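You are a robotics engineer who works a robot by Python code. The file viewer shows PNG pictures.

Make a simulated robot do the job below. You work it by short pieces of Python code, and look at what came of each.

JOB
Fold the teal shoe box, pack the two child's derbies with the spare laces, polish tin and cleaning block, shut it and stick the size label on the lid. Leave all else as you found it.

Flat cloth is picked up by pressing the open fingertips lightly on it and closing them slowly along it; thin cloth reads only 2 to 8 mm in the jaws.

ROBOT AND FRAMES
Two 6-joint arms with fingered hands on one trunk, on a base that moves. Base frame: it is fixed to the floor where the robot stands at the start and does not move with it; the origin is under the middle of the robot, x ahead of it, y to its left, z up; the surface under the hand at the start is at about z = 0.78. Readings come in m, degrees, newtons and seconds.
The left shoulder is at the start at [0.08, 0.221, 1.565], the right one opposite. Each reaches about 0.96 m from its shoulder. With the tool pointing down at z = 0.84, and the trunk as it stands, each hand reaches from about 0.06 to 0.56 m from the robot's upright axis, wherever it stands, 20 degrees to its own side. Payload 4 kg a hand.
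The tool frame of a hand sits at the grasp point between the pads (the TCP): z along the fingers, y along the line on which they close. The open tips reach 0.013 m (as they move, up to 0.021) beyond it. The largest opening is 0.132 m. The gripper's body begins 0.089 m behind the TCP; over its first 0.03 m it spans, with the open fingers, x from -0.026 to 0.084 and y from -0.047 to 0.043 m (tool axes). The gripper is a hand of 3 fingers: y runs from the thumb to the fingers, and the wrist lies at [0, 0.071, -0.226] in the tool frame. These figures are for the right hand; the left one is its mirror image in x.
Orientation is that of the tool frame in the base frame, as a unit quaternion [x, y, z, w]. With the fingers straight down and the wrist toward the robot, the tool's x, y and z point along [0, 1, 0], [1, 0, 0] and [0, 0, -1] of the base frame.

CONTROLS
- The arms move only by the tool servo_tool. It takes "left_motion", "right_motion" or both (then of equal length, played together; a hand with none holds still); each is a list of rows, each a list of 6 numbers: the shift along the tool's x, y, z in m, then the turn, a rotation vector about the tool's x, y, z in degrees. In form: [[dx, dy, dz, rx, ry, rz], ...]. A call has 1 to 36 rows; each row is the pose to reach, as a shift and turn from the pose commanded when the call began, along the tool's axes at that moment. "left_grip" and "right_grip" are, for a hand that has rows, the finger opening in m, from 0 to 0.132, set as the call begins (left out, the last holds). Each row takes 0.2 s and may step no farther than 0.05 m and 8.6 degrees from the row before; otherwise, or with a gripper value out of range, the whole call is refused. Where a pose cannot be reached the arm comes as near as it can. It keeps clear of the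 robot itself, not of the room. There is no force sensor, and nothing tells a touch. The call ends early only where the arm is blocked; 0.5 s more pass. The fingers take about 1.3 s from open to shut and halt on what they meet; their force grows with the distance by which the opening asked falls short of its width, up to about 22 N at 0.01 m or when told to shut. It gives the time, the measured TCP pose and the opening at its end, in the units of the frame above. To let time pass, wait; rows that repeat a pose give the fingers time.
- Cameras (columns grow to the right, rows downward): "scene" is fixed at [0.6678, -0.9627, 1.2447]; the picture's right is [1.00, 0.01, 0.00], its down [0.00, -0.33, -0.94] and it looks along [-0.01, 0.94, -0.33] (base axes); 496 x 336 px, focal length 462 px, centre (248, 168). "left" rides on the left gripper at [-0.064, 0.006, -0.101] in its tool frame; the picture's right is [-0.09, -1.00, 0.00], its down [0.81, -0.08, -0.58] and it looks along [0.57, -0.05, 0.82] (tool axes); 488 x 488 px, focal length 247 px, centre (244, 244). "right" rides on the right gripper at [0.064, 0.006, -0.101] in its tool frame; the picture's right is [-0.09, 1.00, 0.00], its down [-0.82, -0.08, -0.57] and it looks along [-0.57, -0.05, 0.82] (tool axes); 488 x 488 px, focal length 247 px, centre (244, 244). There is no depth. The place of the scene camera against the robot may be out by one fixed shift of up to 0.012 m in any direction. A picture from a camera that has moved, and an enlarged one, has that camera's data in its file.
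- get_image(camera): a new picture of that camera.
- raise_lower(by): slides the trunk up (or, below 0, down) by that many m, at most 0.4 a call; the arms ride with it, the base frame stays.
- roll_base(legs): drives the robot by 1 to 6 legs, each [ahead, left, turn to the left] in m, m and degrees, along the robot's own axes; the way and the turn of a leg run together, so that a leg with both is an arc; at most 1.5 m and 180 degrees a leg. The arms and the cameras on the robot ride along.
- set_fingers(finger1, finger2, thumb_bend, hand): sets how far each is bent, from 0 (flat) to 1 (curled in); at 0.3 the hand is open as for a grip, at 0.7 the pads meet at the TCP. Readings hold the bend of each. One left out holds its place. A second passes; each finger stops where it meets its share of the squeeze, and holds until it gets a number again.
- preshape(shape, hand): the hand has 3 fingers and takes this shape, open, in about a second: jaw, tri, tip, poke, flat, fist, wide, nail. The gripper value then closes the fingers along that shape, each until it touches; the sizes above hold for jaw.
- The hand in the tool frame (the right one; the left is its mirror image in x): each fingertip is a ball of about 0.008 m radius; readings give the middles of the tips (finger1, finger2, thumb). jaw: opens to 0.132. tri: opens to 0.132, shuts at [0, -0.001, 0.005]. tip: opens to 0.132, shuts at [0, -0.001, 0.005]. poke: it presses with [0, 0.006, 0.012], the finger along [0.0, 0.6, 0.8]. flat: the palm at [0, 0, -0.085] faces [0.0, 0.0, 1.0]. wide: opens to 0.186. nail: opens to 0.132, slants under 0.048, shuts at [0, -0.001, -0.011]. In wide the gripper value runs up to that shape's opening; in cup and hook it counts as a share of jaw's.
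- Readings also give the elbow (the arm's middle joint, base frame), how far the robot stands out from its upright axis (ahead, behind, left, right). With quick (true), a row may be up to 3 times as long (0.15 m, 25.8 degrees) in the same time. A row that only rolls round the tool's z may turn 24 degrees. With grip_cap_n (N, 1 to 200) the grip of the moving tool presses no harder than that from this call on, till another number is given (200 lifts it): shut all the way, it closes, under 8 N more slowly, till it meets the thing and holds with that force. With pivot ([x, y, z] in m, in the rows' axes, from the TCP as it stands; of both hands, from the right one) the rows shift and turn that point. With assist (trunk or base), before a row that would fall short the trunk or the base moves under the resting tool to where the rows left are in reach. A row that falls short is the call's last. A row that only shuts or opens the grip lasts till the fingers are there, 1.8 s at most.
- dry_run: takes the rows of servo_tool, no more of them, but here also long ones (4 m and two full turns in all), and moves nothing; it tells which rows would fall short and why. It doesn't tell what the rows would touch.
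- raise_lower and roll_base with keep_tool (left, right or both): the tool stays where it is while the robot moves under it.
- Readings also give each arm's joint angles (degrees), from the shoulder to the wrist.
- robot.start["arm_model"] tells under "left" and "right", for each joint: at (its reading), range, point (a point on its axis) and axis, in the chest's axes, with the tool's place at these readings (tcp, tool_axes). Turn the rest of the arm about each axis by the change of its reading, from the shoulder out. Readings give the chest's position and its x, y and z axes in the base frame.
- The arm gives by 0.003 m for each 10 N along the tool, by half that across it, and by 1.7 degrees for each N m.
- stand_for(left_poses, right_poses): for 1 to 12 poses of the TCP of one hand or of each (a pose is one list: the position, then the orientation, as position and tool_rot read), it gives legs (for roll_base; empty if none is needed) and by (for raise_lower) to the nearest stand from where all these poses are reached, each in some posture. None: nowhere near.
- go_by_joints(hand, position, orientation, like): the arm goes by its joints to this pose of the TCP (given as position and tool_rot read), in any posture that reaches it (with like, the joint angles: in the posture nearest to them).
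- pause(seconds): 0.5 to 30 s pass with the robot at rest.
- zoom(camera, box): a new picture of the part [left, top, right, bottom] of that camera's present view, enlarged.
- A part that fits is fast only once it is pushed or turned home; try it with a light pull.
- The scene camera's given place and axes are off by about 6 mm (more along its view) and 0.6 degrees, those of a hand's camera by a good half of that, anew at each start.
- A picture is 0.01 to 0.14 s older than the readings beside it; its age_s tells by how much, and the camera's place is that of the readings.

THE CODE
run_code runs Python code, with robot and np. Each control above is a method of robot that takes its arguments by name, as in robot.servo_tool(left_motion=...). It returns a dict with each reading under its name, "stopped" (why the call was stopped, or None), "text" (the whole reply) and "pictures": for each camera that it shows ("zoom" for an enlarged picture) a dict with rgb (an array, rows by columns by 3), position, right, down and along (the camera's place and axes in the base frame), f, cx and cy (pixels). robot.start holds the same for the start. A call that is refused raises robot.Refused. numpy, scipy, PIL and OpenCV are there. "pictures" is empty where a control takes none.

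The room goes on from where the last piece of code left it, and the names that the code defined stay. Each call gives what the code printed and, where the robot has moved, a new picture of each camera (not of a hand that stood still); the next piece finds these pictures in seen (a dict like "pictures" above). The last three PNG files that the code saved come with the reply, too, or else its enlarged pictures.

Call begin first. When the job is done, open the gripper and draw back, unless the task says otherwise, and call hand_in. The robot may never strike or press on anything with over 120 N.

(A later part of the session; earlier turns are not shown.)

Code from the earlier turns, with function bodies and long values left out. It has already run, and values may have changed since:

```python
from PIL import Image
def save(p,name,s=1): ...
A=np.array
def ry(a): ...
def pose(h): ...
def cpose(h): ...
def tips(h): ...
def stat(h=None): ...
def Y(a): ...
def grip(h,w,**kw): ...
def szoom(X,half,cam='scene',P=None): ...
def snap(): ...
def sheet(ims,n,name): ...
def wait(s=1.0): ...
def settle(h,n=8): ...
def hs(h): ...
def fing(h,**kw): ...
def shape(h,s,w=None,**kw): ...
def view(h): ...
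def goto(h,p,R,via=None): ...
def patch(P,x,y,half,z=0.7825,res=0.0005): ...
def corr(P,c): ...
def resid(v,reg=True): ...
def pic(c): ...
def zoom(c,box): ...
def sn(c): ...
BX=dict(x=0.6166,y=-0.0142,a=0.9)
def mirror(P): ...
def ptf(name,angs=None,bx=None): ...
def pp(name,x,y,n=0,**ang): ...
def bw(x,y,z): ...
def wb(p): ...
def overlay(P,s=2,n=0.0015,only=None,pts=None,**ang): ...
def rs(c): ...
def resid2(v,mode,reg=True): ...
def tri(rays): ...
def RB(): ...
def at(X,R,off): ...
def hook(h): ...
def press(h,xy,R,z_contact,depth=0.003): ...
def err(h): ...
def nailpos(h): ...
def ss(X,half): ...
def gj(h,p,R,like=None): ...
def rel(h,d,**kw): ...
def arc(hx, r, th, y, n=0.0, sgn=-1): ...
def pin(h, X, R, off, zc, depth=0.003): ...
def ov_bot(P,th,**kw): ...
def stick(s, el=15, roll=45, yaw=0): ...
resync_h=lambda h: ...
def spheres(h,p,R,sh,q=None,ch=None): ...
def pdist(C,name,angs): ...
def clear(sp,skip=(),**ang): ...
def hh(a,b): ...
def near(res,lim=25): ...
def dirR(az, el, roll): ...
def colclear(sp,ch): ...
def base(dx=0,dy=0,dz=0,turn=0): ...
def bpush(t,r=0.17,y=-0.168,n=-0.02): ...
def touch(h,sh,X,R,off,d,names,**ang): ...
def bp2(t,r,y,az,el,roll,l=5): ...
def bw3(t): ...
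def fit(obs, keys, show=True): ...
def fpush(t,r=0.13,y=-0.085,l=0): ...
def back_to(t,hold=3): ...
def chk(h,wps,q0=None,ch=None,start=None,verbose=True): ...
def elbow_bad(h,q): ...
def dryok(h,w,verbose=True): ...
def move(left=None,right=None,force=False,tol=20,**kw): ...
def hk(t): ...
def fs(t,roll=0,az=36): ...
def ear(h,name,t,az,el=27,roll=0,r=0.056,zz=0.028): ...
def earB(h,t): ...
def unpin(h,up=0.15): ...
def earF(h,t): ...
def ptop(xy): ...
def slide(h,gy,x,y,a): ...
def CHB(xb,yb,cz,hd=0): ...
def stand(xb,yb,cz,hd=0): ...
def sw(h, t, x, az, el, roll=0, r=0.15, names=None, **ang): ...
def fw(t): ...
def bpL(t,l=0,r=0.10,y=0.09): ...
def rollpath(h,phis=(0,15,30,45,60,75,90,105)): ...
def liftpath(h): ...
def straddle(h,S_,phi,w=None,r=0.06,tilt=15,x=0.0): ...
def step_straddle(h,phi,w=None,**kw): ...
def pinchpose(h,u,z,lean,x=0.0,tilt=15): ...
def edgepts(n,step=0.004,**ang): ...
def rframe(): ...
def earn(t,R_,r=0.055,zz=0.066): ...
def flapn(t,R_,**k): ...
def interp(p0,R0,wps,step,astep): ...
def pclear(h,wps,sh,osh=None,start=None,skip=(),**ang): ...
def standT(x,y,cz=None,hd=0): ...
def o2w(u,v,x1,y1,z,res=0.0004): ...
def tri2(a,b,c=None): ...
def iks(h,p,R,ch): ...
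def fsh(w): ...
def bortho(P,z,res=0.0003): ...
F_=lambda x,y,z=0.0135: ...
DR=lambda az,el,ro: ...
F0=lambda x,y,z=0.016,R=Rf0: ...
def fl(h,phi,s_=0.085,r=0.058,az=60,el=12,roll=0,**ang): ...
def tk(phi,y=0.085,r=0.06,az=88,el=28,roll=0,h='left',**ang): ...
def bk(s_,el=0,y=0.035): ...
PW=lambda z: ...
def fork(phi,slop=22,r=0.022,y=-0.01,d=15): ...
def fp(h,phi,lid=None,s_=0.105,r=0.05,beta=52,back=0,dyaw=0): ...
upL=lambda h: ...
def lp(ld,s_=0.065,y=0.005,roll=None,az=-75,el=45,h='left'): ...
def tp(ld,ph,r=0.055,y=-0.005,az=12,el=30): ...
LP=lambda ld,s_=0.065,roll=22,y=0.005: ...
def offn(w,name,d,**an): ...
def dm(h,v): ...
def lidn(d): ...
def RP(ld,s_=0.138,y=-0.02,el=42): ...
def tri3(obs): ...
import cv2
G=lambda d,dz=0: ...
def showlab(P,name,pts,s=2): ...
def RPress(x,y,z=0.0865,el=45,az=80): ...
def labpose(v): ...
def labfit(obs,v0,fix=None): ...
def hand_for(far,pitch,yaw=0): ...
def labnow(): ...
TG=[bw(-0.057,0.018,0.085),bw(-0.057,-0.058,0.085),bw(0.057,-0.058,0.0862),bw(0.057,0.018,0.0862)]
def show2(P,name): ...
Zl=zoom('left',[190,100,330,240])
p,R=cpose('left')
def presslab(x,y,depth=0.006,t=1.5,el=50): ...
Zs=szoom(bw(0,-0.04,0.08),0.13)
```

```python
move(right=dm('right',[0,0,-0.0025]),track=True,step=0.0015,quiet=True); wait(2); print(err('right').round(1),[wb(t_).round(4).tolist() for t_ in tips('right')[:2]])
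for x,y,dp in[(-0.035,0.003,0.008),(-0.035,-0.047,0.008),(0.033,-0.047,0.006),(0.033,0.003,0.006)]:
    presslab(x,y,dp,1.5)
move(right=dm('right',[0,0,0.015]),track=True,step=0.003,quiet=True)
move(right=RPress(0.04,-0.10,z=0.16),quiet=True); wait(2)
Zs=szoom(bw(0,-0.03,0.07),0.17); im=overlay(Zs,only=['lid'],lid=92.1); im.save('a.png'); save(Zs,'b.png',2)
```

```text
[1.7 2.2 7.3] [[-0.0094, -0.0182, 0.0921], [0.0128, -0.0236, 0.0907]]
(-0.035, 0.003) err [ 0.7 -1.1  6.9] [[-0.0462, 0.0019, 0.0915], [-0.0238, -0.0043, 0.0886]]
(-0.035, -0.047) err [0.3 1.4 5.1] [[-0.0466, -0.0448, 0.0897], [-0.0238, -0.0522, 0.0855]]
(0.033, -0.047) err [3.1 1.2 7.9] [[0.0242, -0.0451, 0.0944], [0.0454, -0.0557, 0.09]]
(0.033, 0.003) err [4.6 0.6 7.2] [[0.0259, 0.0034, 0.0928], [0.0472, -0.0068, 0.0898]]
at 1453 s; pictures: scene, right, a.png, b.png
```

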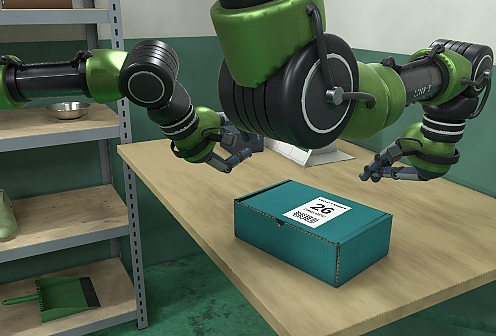

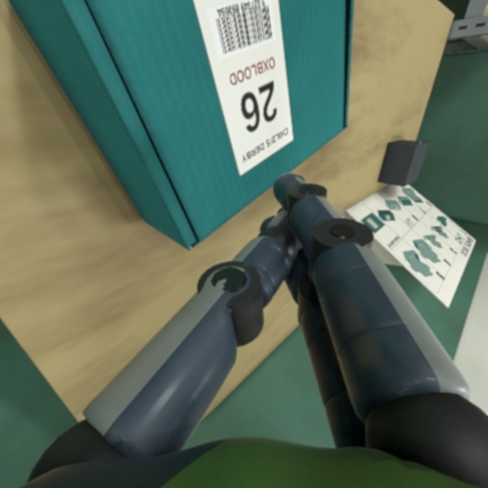

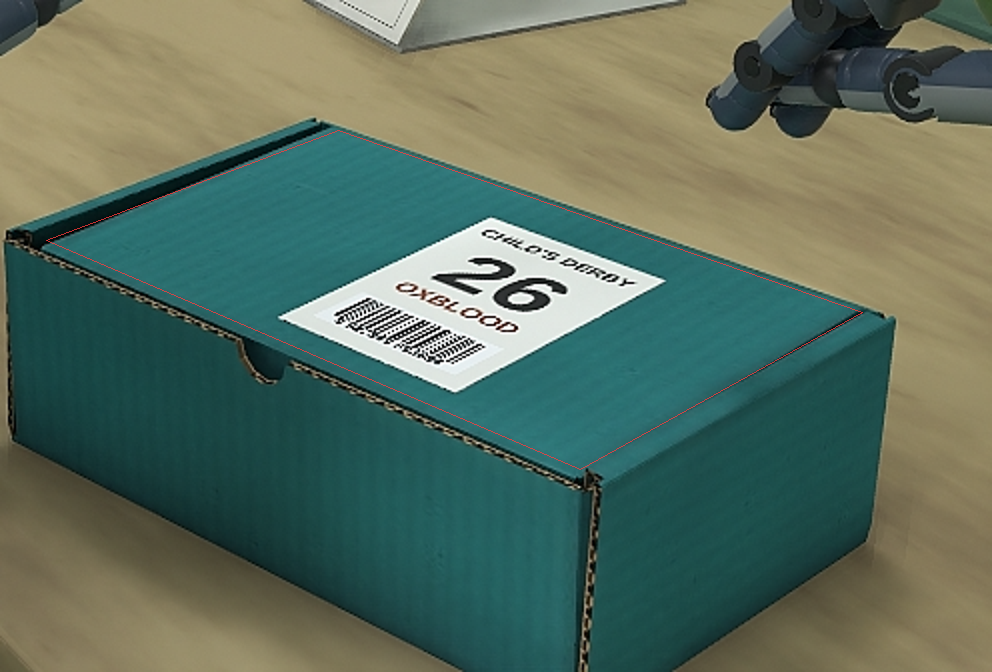

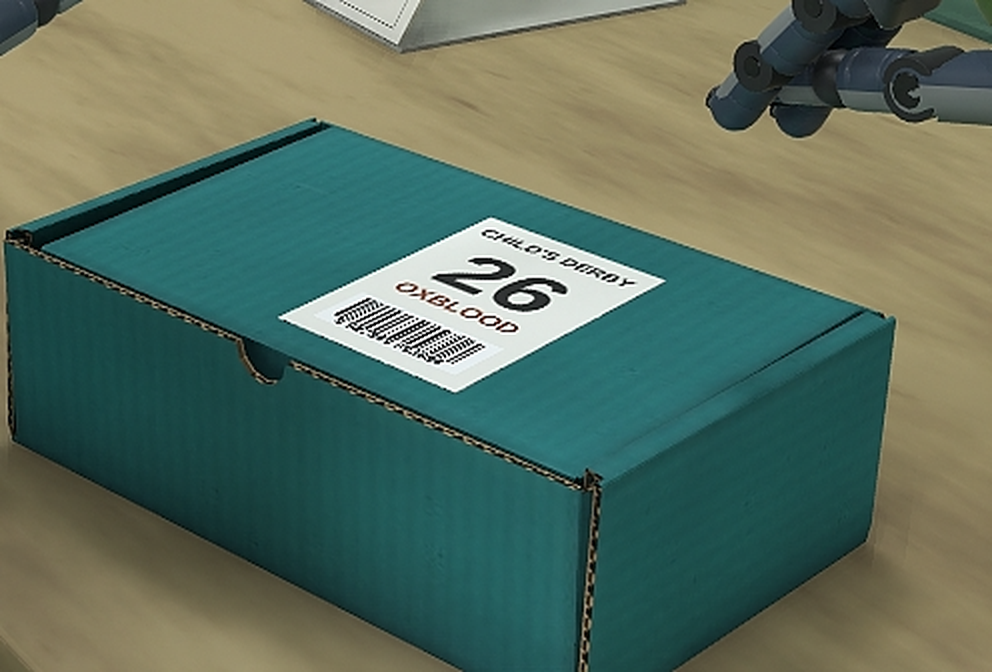

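```python
shape('right','flat')
Za=szoom(bw(0,-0.02,0.085),0.1)
move(right=RPress(0.015,-0.02,z=0.096,el=50),step=0.015,quiet=True)
move(right=RPress(0.015,-0.02,z=0.0805,el=50),track=True,step=0.002,quiet=True); print(err('right').round(1),[wb(t_).round(4).tolist() for t_ in tips('right')[:2]])
move(right=dm('right',[-0.012,0,-0.0003]),track=True,step=0.002,quiet=True); print(err('right').round(1),[wb(t_).round(4).tolist() for t_ in tips('right')[:2]])
Zb=szoom(bw(0,-0.02,0.085),0.1)
sheet([showlab(Za,None,TG),showlab(Zb,None,TG)],2,'a.png')
```

```text
right [[0.0123, 0.0236, 0.0164], [-0.0124, 0.0156, 0.0147], [-0.0002, 0.0228, 0.0002]] [0.57, 0.61, 0.0] 0.0
[ 4.7 -0.6  5.6] [[0.0072, -0.02, 0.0935], [0.03, -0.0293, 0.0893]]
[10.8  1.2  5.9] [[0.0017, -0.0201, 0.0935], [0.0242, -0.032, 0.0893]]
at 1461 s; pictures: scene, right, a.png
```

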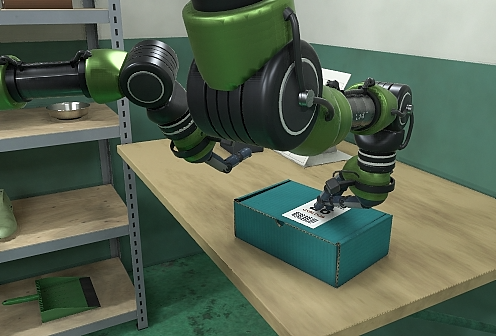

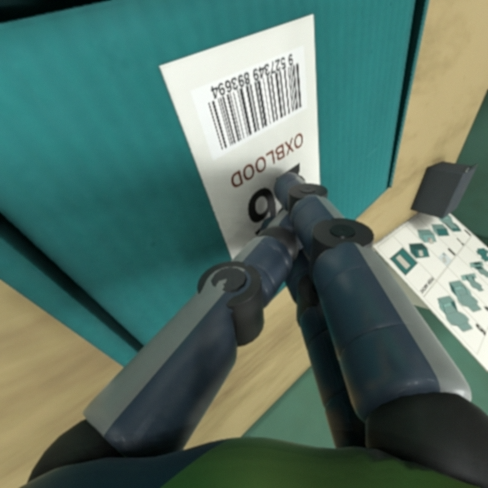

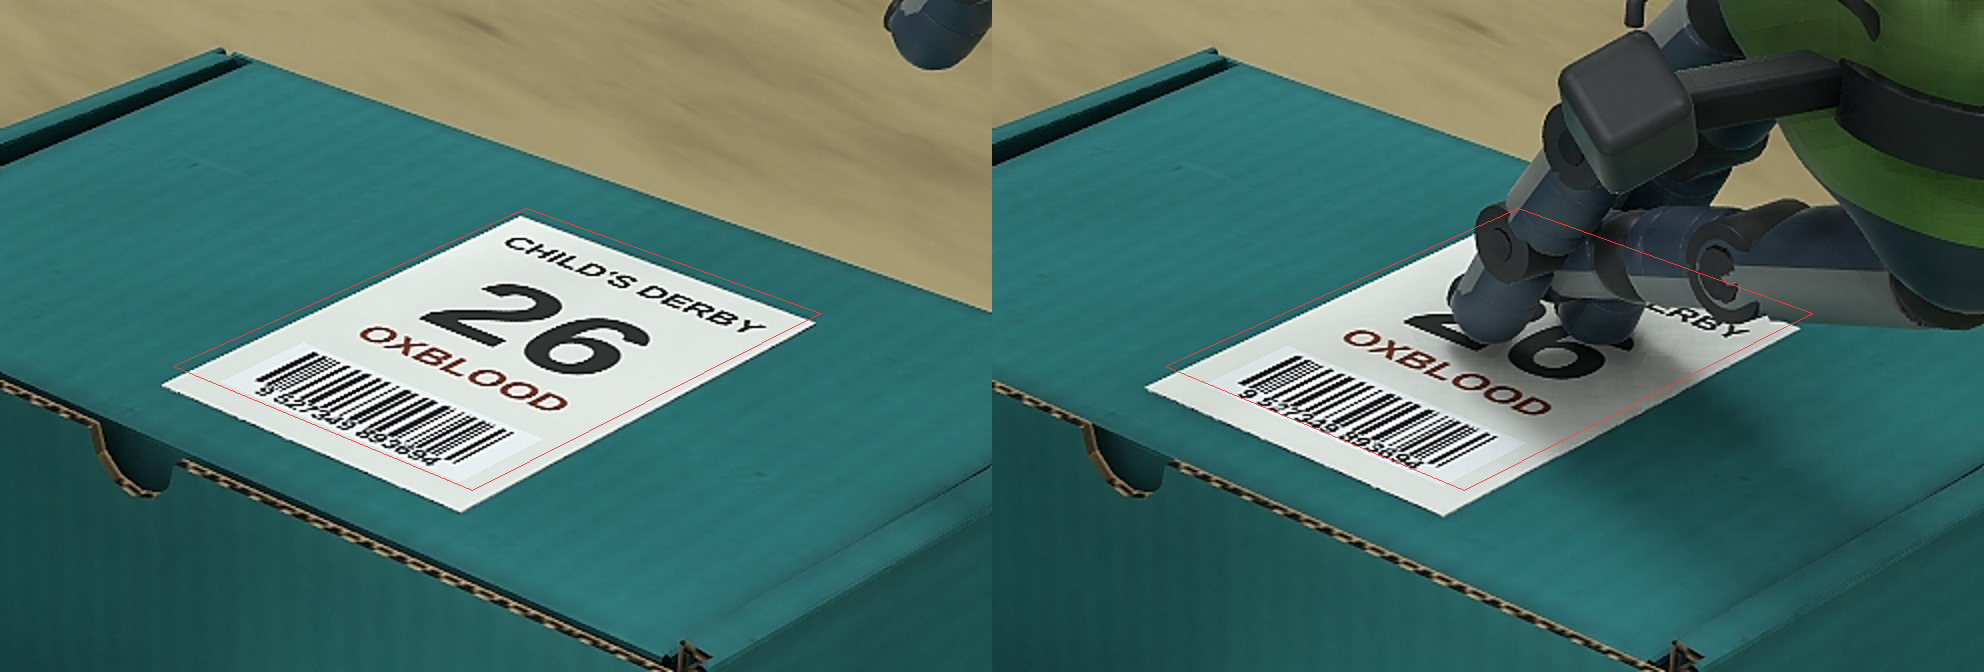

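```python
move(right=dm('right',[0.005,0,0.003]),track=True,step=0.002,quiet=True)
move(right=dm('right',[0.002,0,0.015]),track=True,step=0.003,quiet=True)
move(right=RPress(0.04,-0.10,z=0.16),quiet=True); wait(1)
Zc=szoom(bw(0,-0.02,0.085),0.1)
def shift(P,Q,box):
    g=lambda P:cv2.resize(cv2.cvtColor(P['rgb'],cv2.COLOR_RGB2GRAY).astype(np.float32),None,fx=2,fy=2,interpolation=cv2.INTER_CUBIC)
    a,b=g(P),g(Q); x0,y0,x1,y1=box; m=cv2.matchTemplate(b[max(y0-20,0):y1+20,x0-20:x1+20],a[y0:y1,x0:x1],cv2.TM_CCOEFF_NORMED); _,s,_,l=cv2.minMaxLoc(m); return (l[0]-20,l[1]-min(20,y0),round(s,2))
for n,b in{'barcode':(240,340,520,480),'lid back-left corner':(228,45,300,95),'lid scratch':(700,440,800,510),'lid scratch2':(160,120,280,200),'notch':(80,440,190,510),'front-right corner':(650,625,720,650)}.items():
    print(n,shift(Za,Zb,b),shift(Za,Zc,b))
sheet([showlab(Za,None,TG),showlab(Zc,None,TG)],2,'a.png')
```

```text
barcode (-9, 4, 0.89) (-8, 4, 0.98)
lid back-left corner (-5, 3, 0.94) (-5, 3, 0.94)
lid scratch (-9, 5, 0.45) (-8, 4, 0.86)
lid scratch2 (-8, 3, 0.9) (-8, 3, 0.9)
notch (0, 0, 0.94) (0, 0, 0.94)
front-right corner (0, 0, 0.98) (0, 0, 0.98)
at 1466 s; pictures: scene, right, a.png
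```

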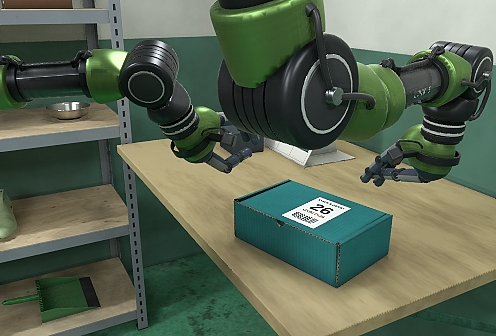

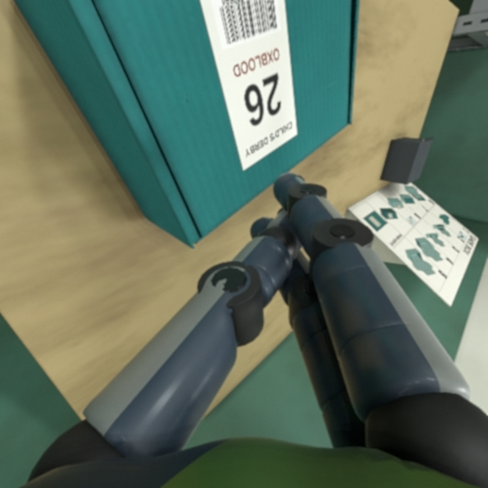

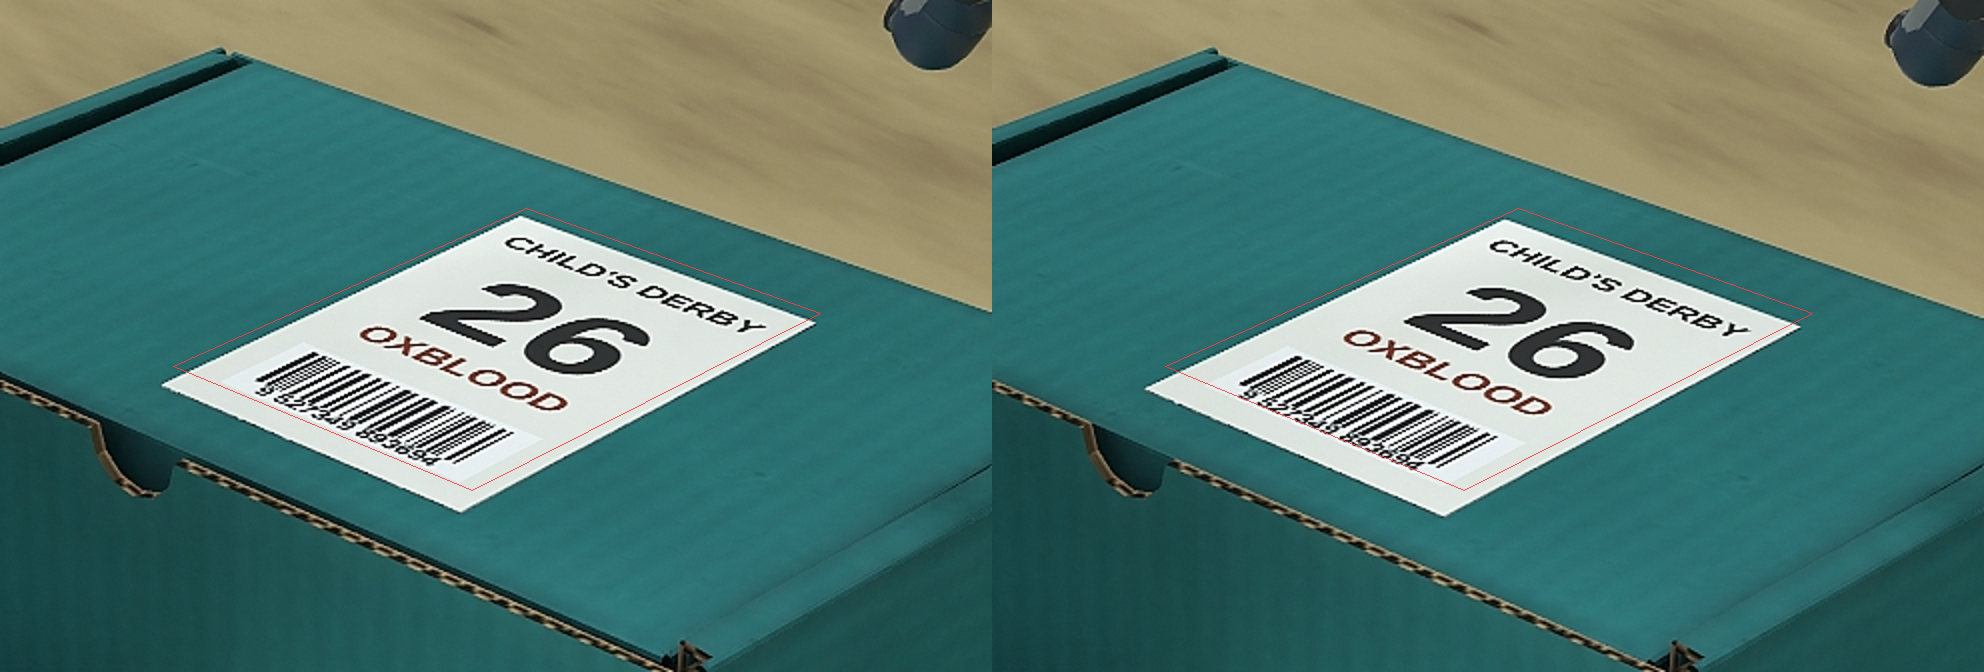

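```python
move(right=(bw(-0.02,-0.24,0.25),dirR(45,35,0)),quiet=True); shape('right','jaw',0.08)
move(left=(bw(-0.06,0.04,0.25),dirR(0,25,45)),lg=0.13,quiet=True)
move(left=(bw(-0.03,0.0,0.24),RB()*ry(-35)*Y(90)))
Pl=pic('left'); save(Pl,'a.png',2)
```

```text
right [[0.0115, 0.0474, 0.0051], [-0.012, 0.0485, 0.0055], [-0.0001, -0.049, 0.0052]] [0.46, 0.45, 0.45] 0.0814
left p [ 0.5909 -0.1774  1.0191] err mm [-0.7 -2.4 -0.9] deg 0.4 z [ 0.55  0.17 -0.82] y [-0.28  0.96  0.  ] w 0.1299 q [-27.2, -6.4, 0.0, 113.6, 25.0, -62.2, 101.0]
at 1476 s; pictures: scene, right, left, a.png
```

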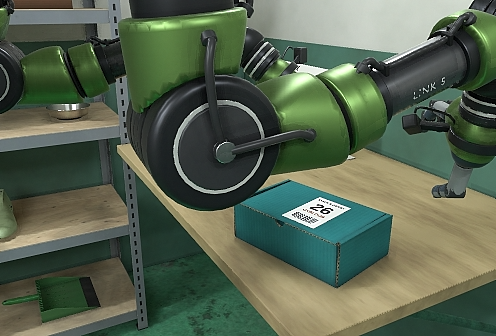

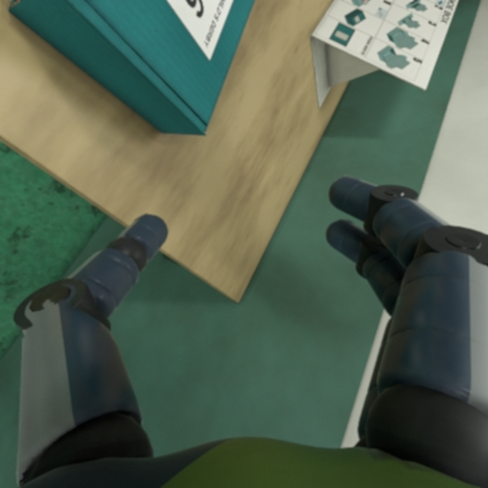

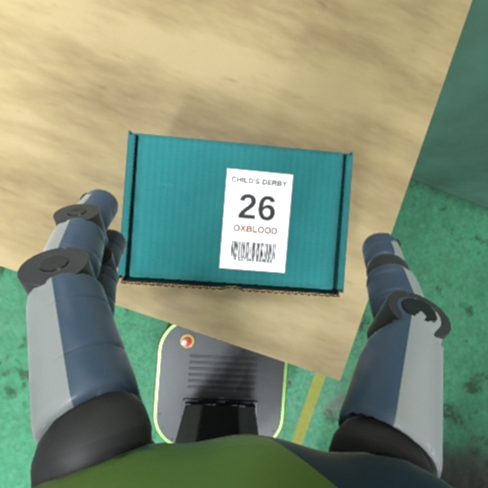

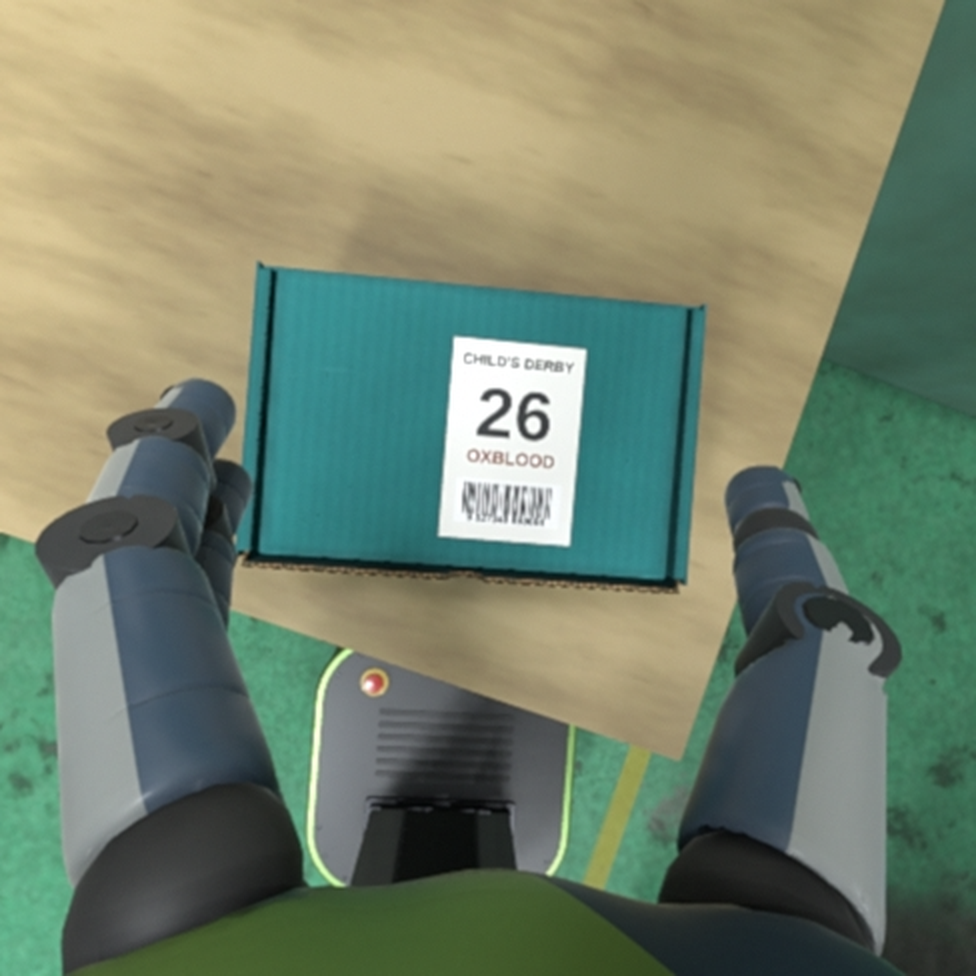

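```python
H_=cv2.getPerspectiveTransform(np.float32([(259,262),(706,305),(686,586),(238,553)]),np.float32([(0.083,0.1285),(0.083,-0.1285),(-0.083,-0.1285),(-0.083,0.1285)]))
q=cv2.perspectiveTransform(np.float32([[(454,336),(587,349),(570,546),(438,535)]]),H_)[0]; print(q.round(4),q.mean(0).round(4))
move(left=(bw(-0.05,0.17,0.27),dirR(0,30,45)),right=(bw(-0.05,-0.22,0.27),dirR(15,30,0)),quiet=True)
p=bw(-0.80,0.0,0); standT(p[0],p[1],None,BX['a']); wait(20)
Zf=szoom(bw(0,-0.0,0.05),0.2); save(Zf,'a.png',2); Pf=pic('scene'); save(Pf,'b.png',2)
```

```text
[[ 0.0512  0.0163]
 [ 0.0507 -0.0606]
 [-0.0647 -0.0589]
 [-0.0642  0.0173]] [-0.0067 -0.0215]
None
robot T [-0.1484 -0.3963] 16.7 chest z 1.5177
at 1500 s; pictures: scene, right, left, a.png, b.png
```

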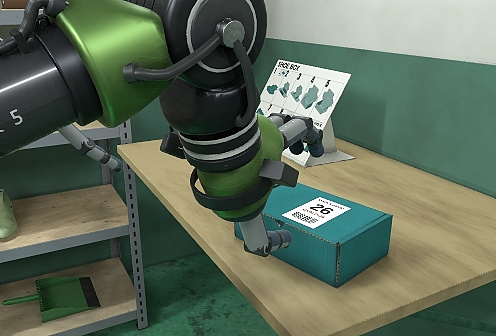

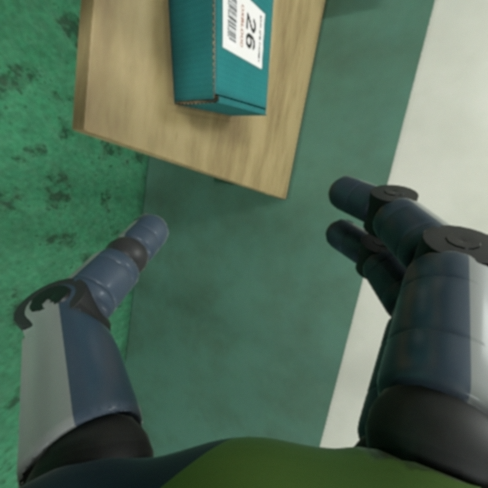

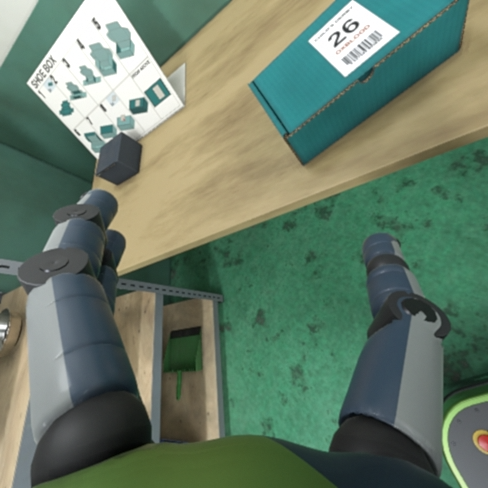

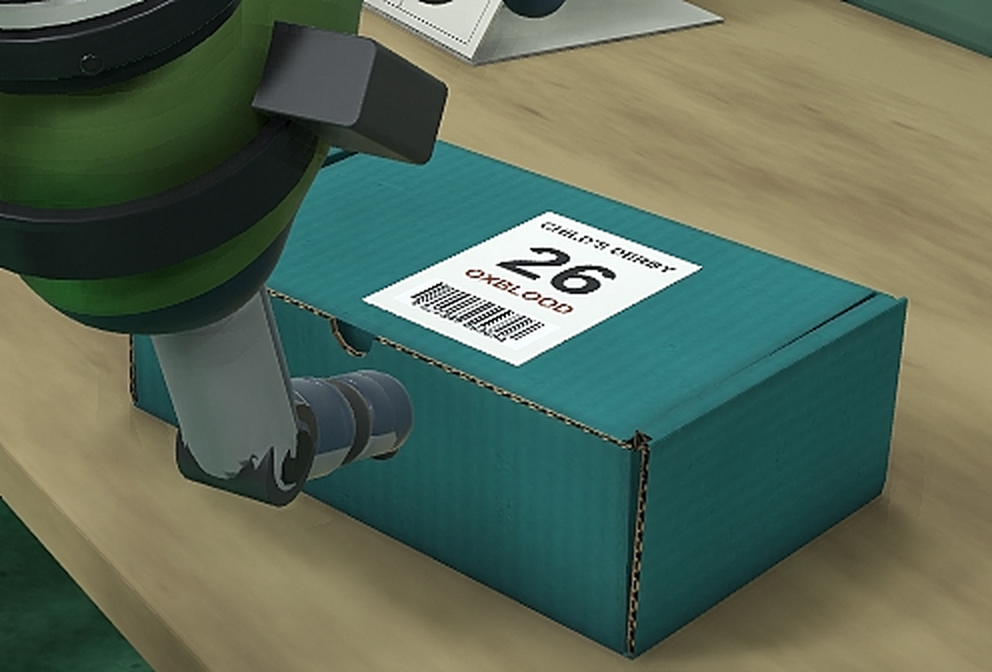

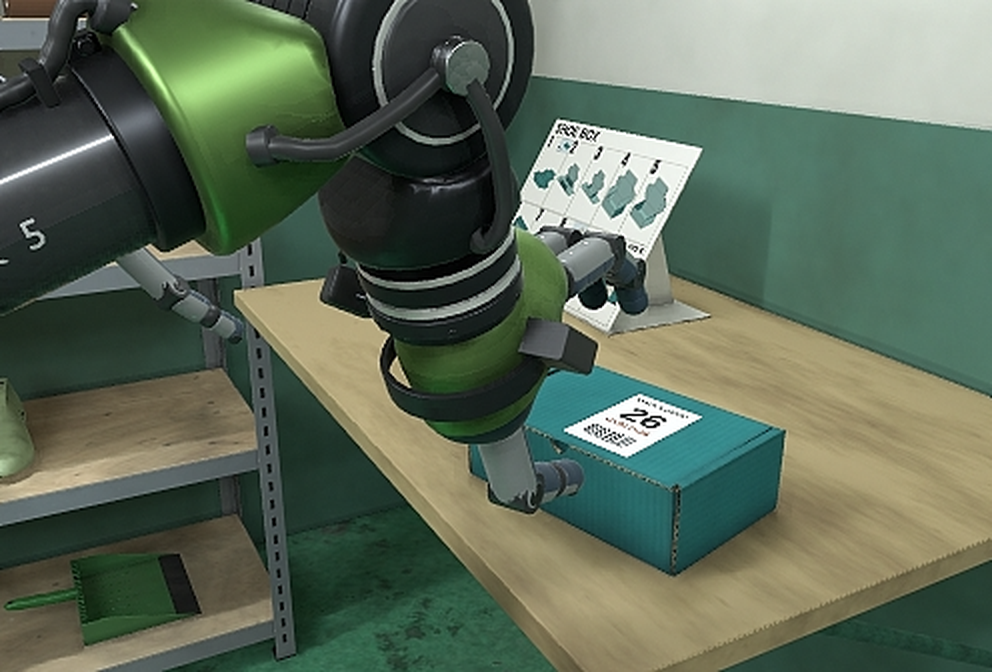

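```python
standT(-0.3,-0.15,None,BX['a'])
Pf=pic('scene'); P0=robot.start['pictures']['scene']
up=lambda a:Image.fromarray(a).resize((992,672),Image.BICUBIC)
sheet([up(P0['rgb']),up(Pf['rgb'])],2,'a.png'); save(szoom(bw(0,0,0.05),0.2),'b.png',2); stat()
```

```text
None
robot T [-0.2971 -0.1462] 16.400000000000002 chest z 1.5165
left p [0.1221 0.1533 1.0499] err mm [0. 0. 0.] deg 0.0 z [ 0.83  0.25 -0.5 ] y [0.14 0.78 0.61] w 0.1299 q [-0.4, -21.7, 0.0, 126.6, 27.7, -76.8, 31.2]
right p [ 0.2328 -0.2219  1.0531] err mm [0. 0. 0.] deg 0.0 z [ 0.74  0.45 -0.5 ] y [0.42 0.26 0.87] w 0.0814 q [9.2, -17.6, 0.0, 127.1, 7.9, -91.0, -22.8]
at 1503 s; pictures: scene, right, left, a.png, b.png
```

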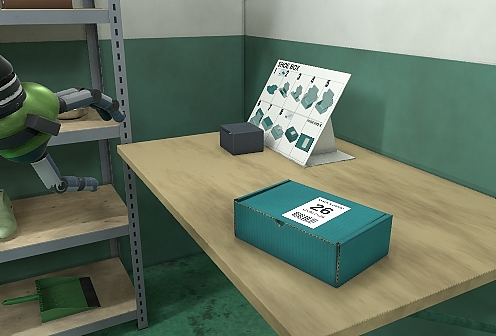

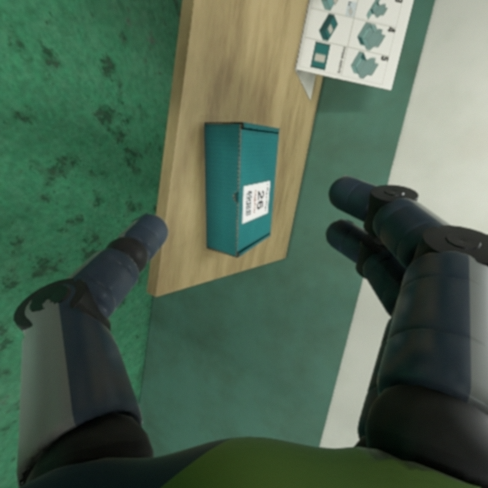

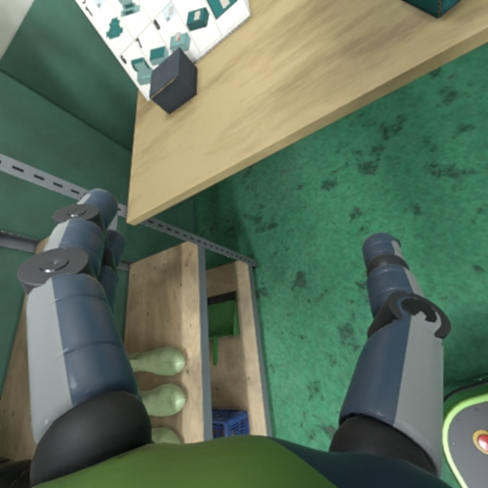

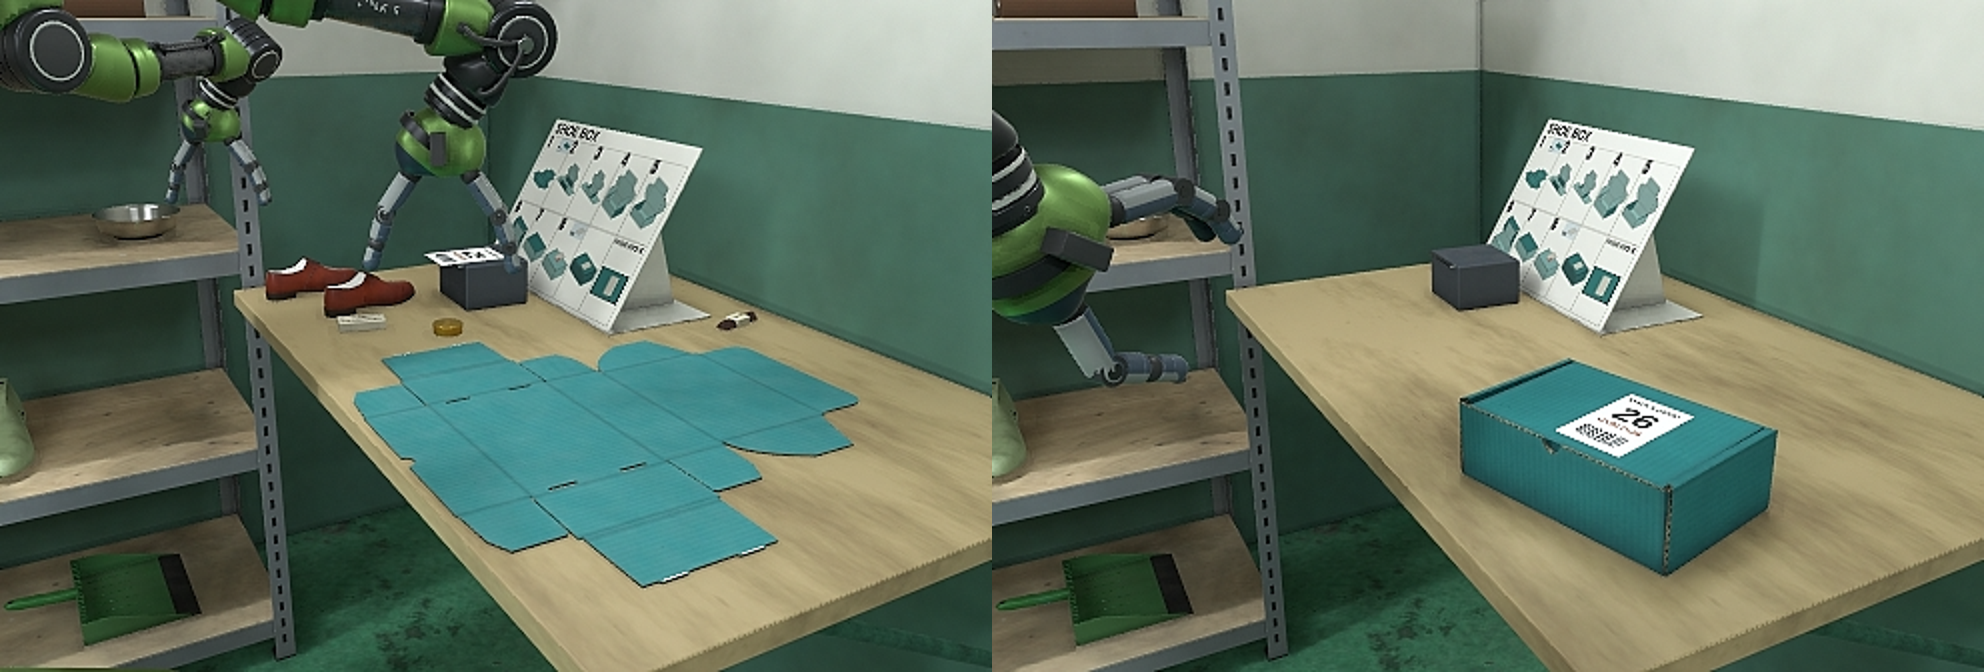

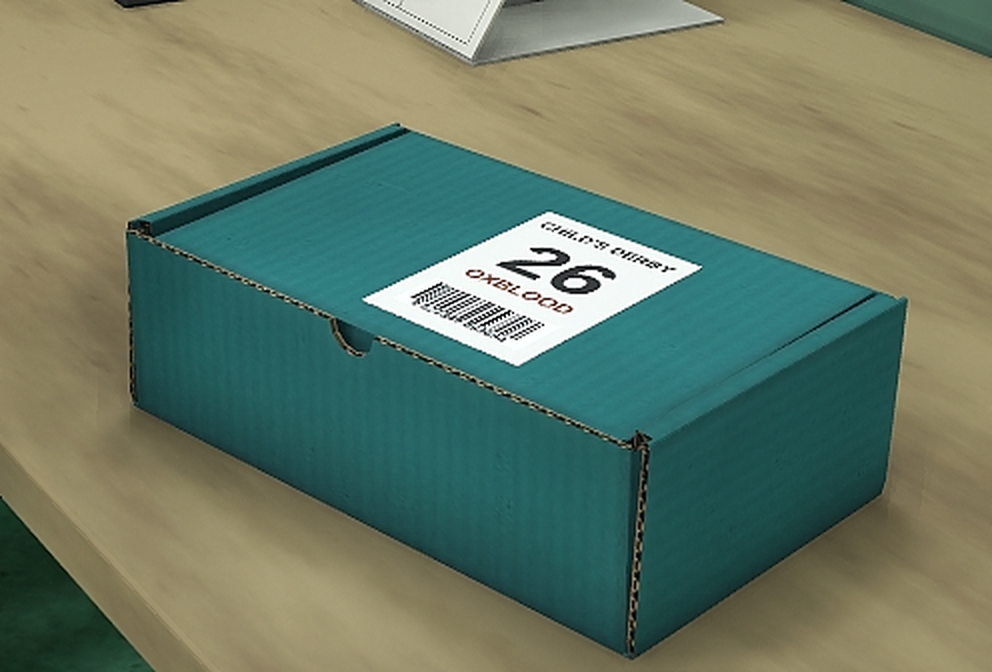

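Request:
hand_in()

```text
Handed in.
```

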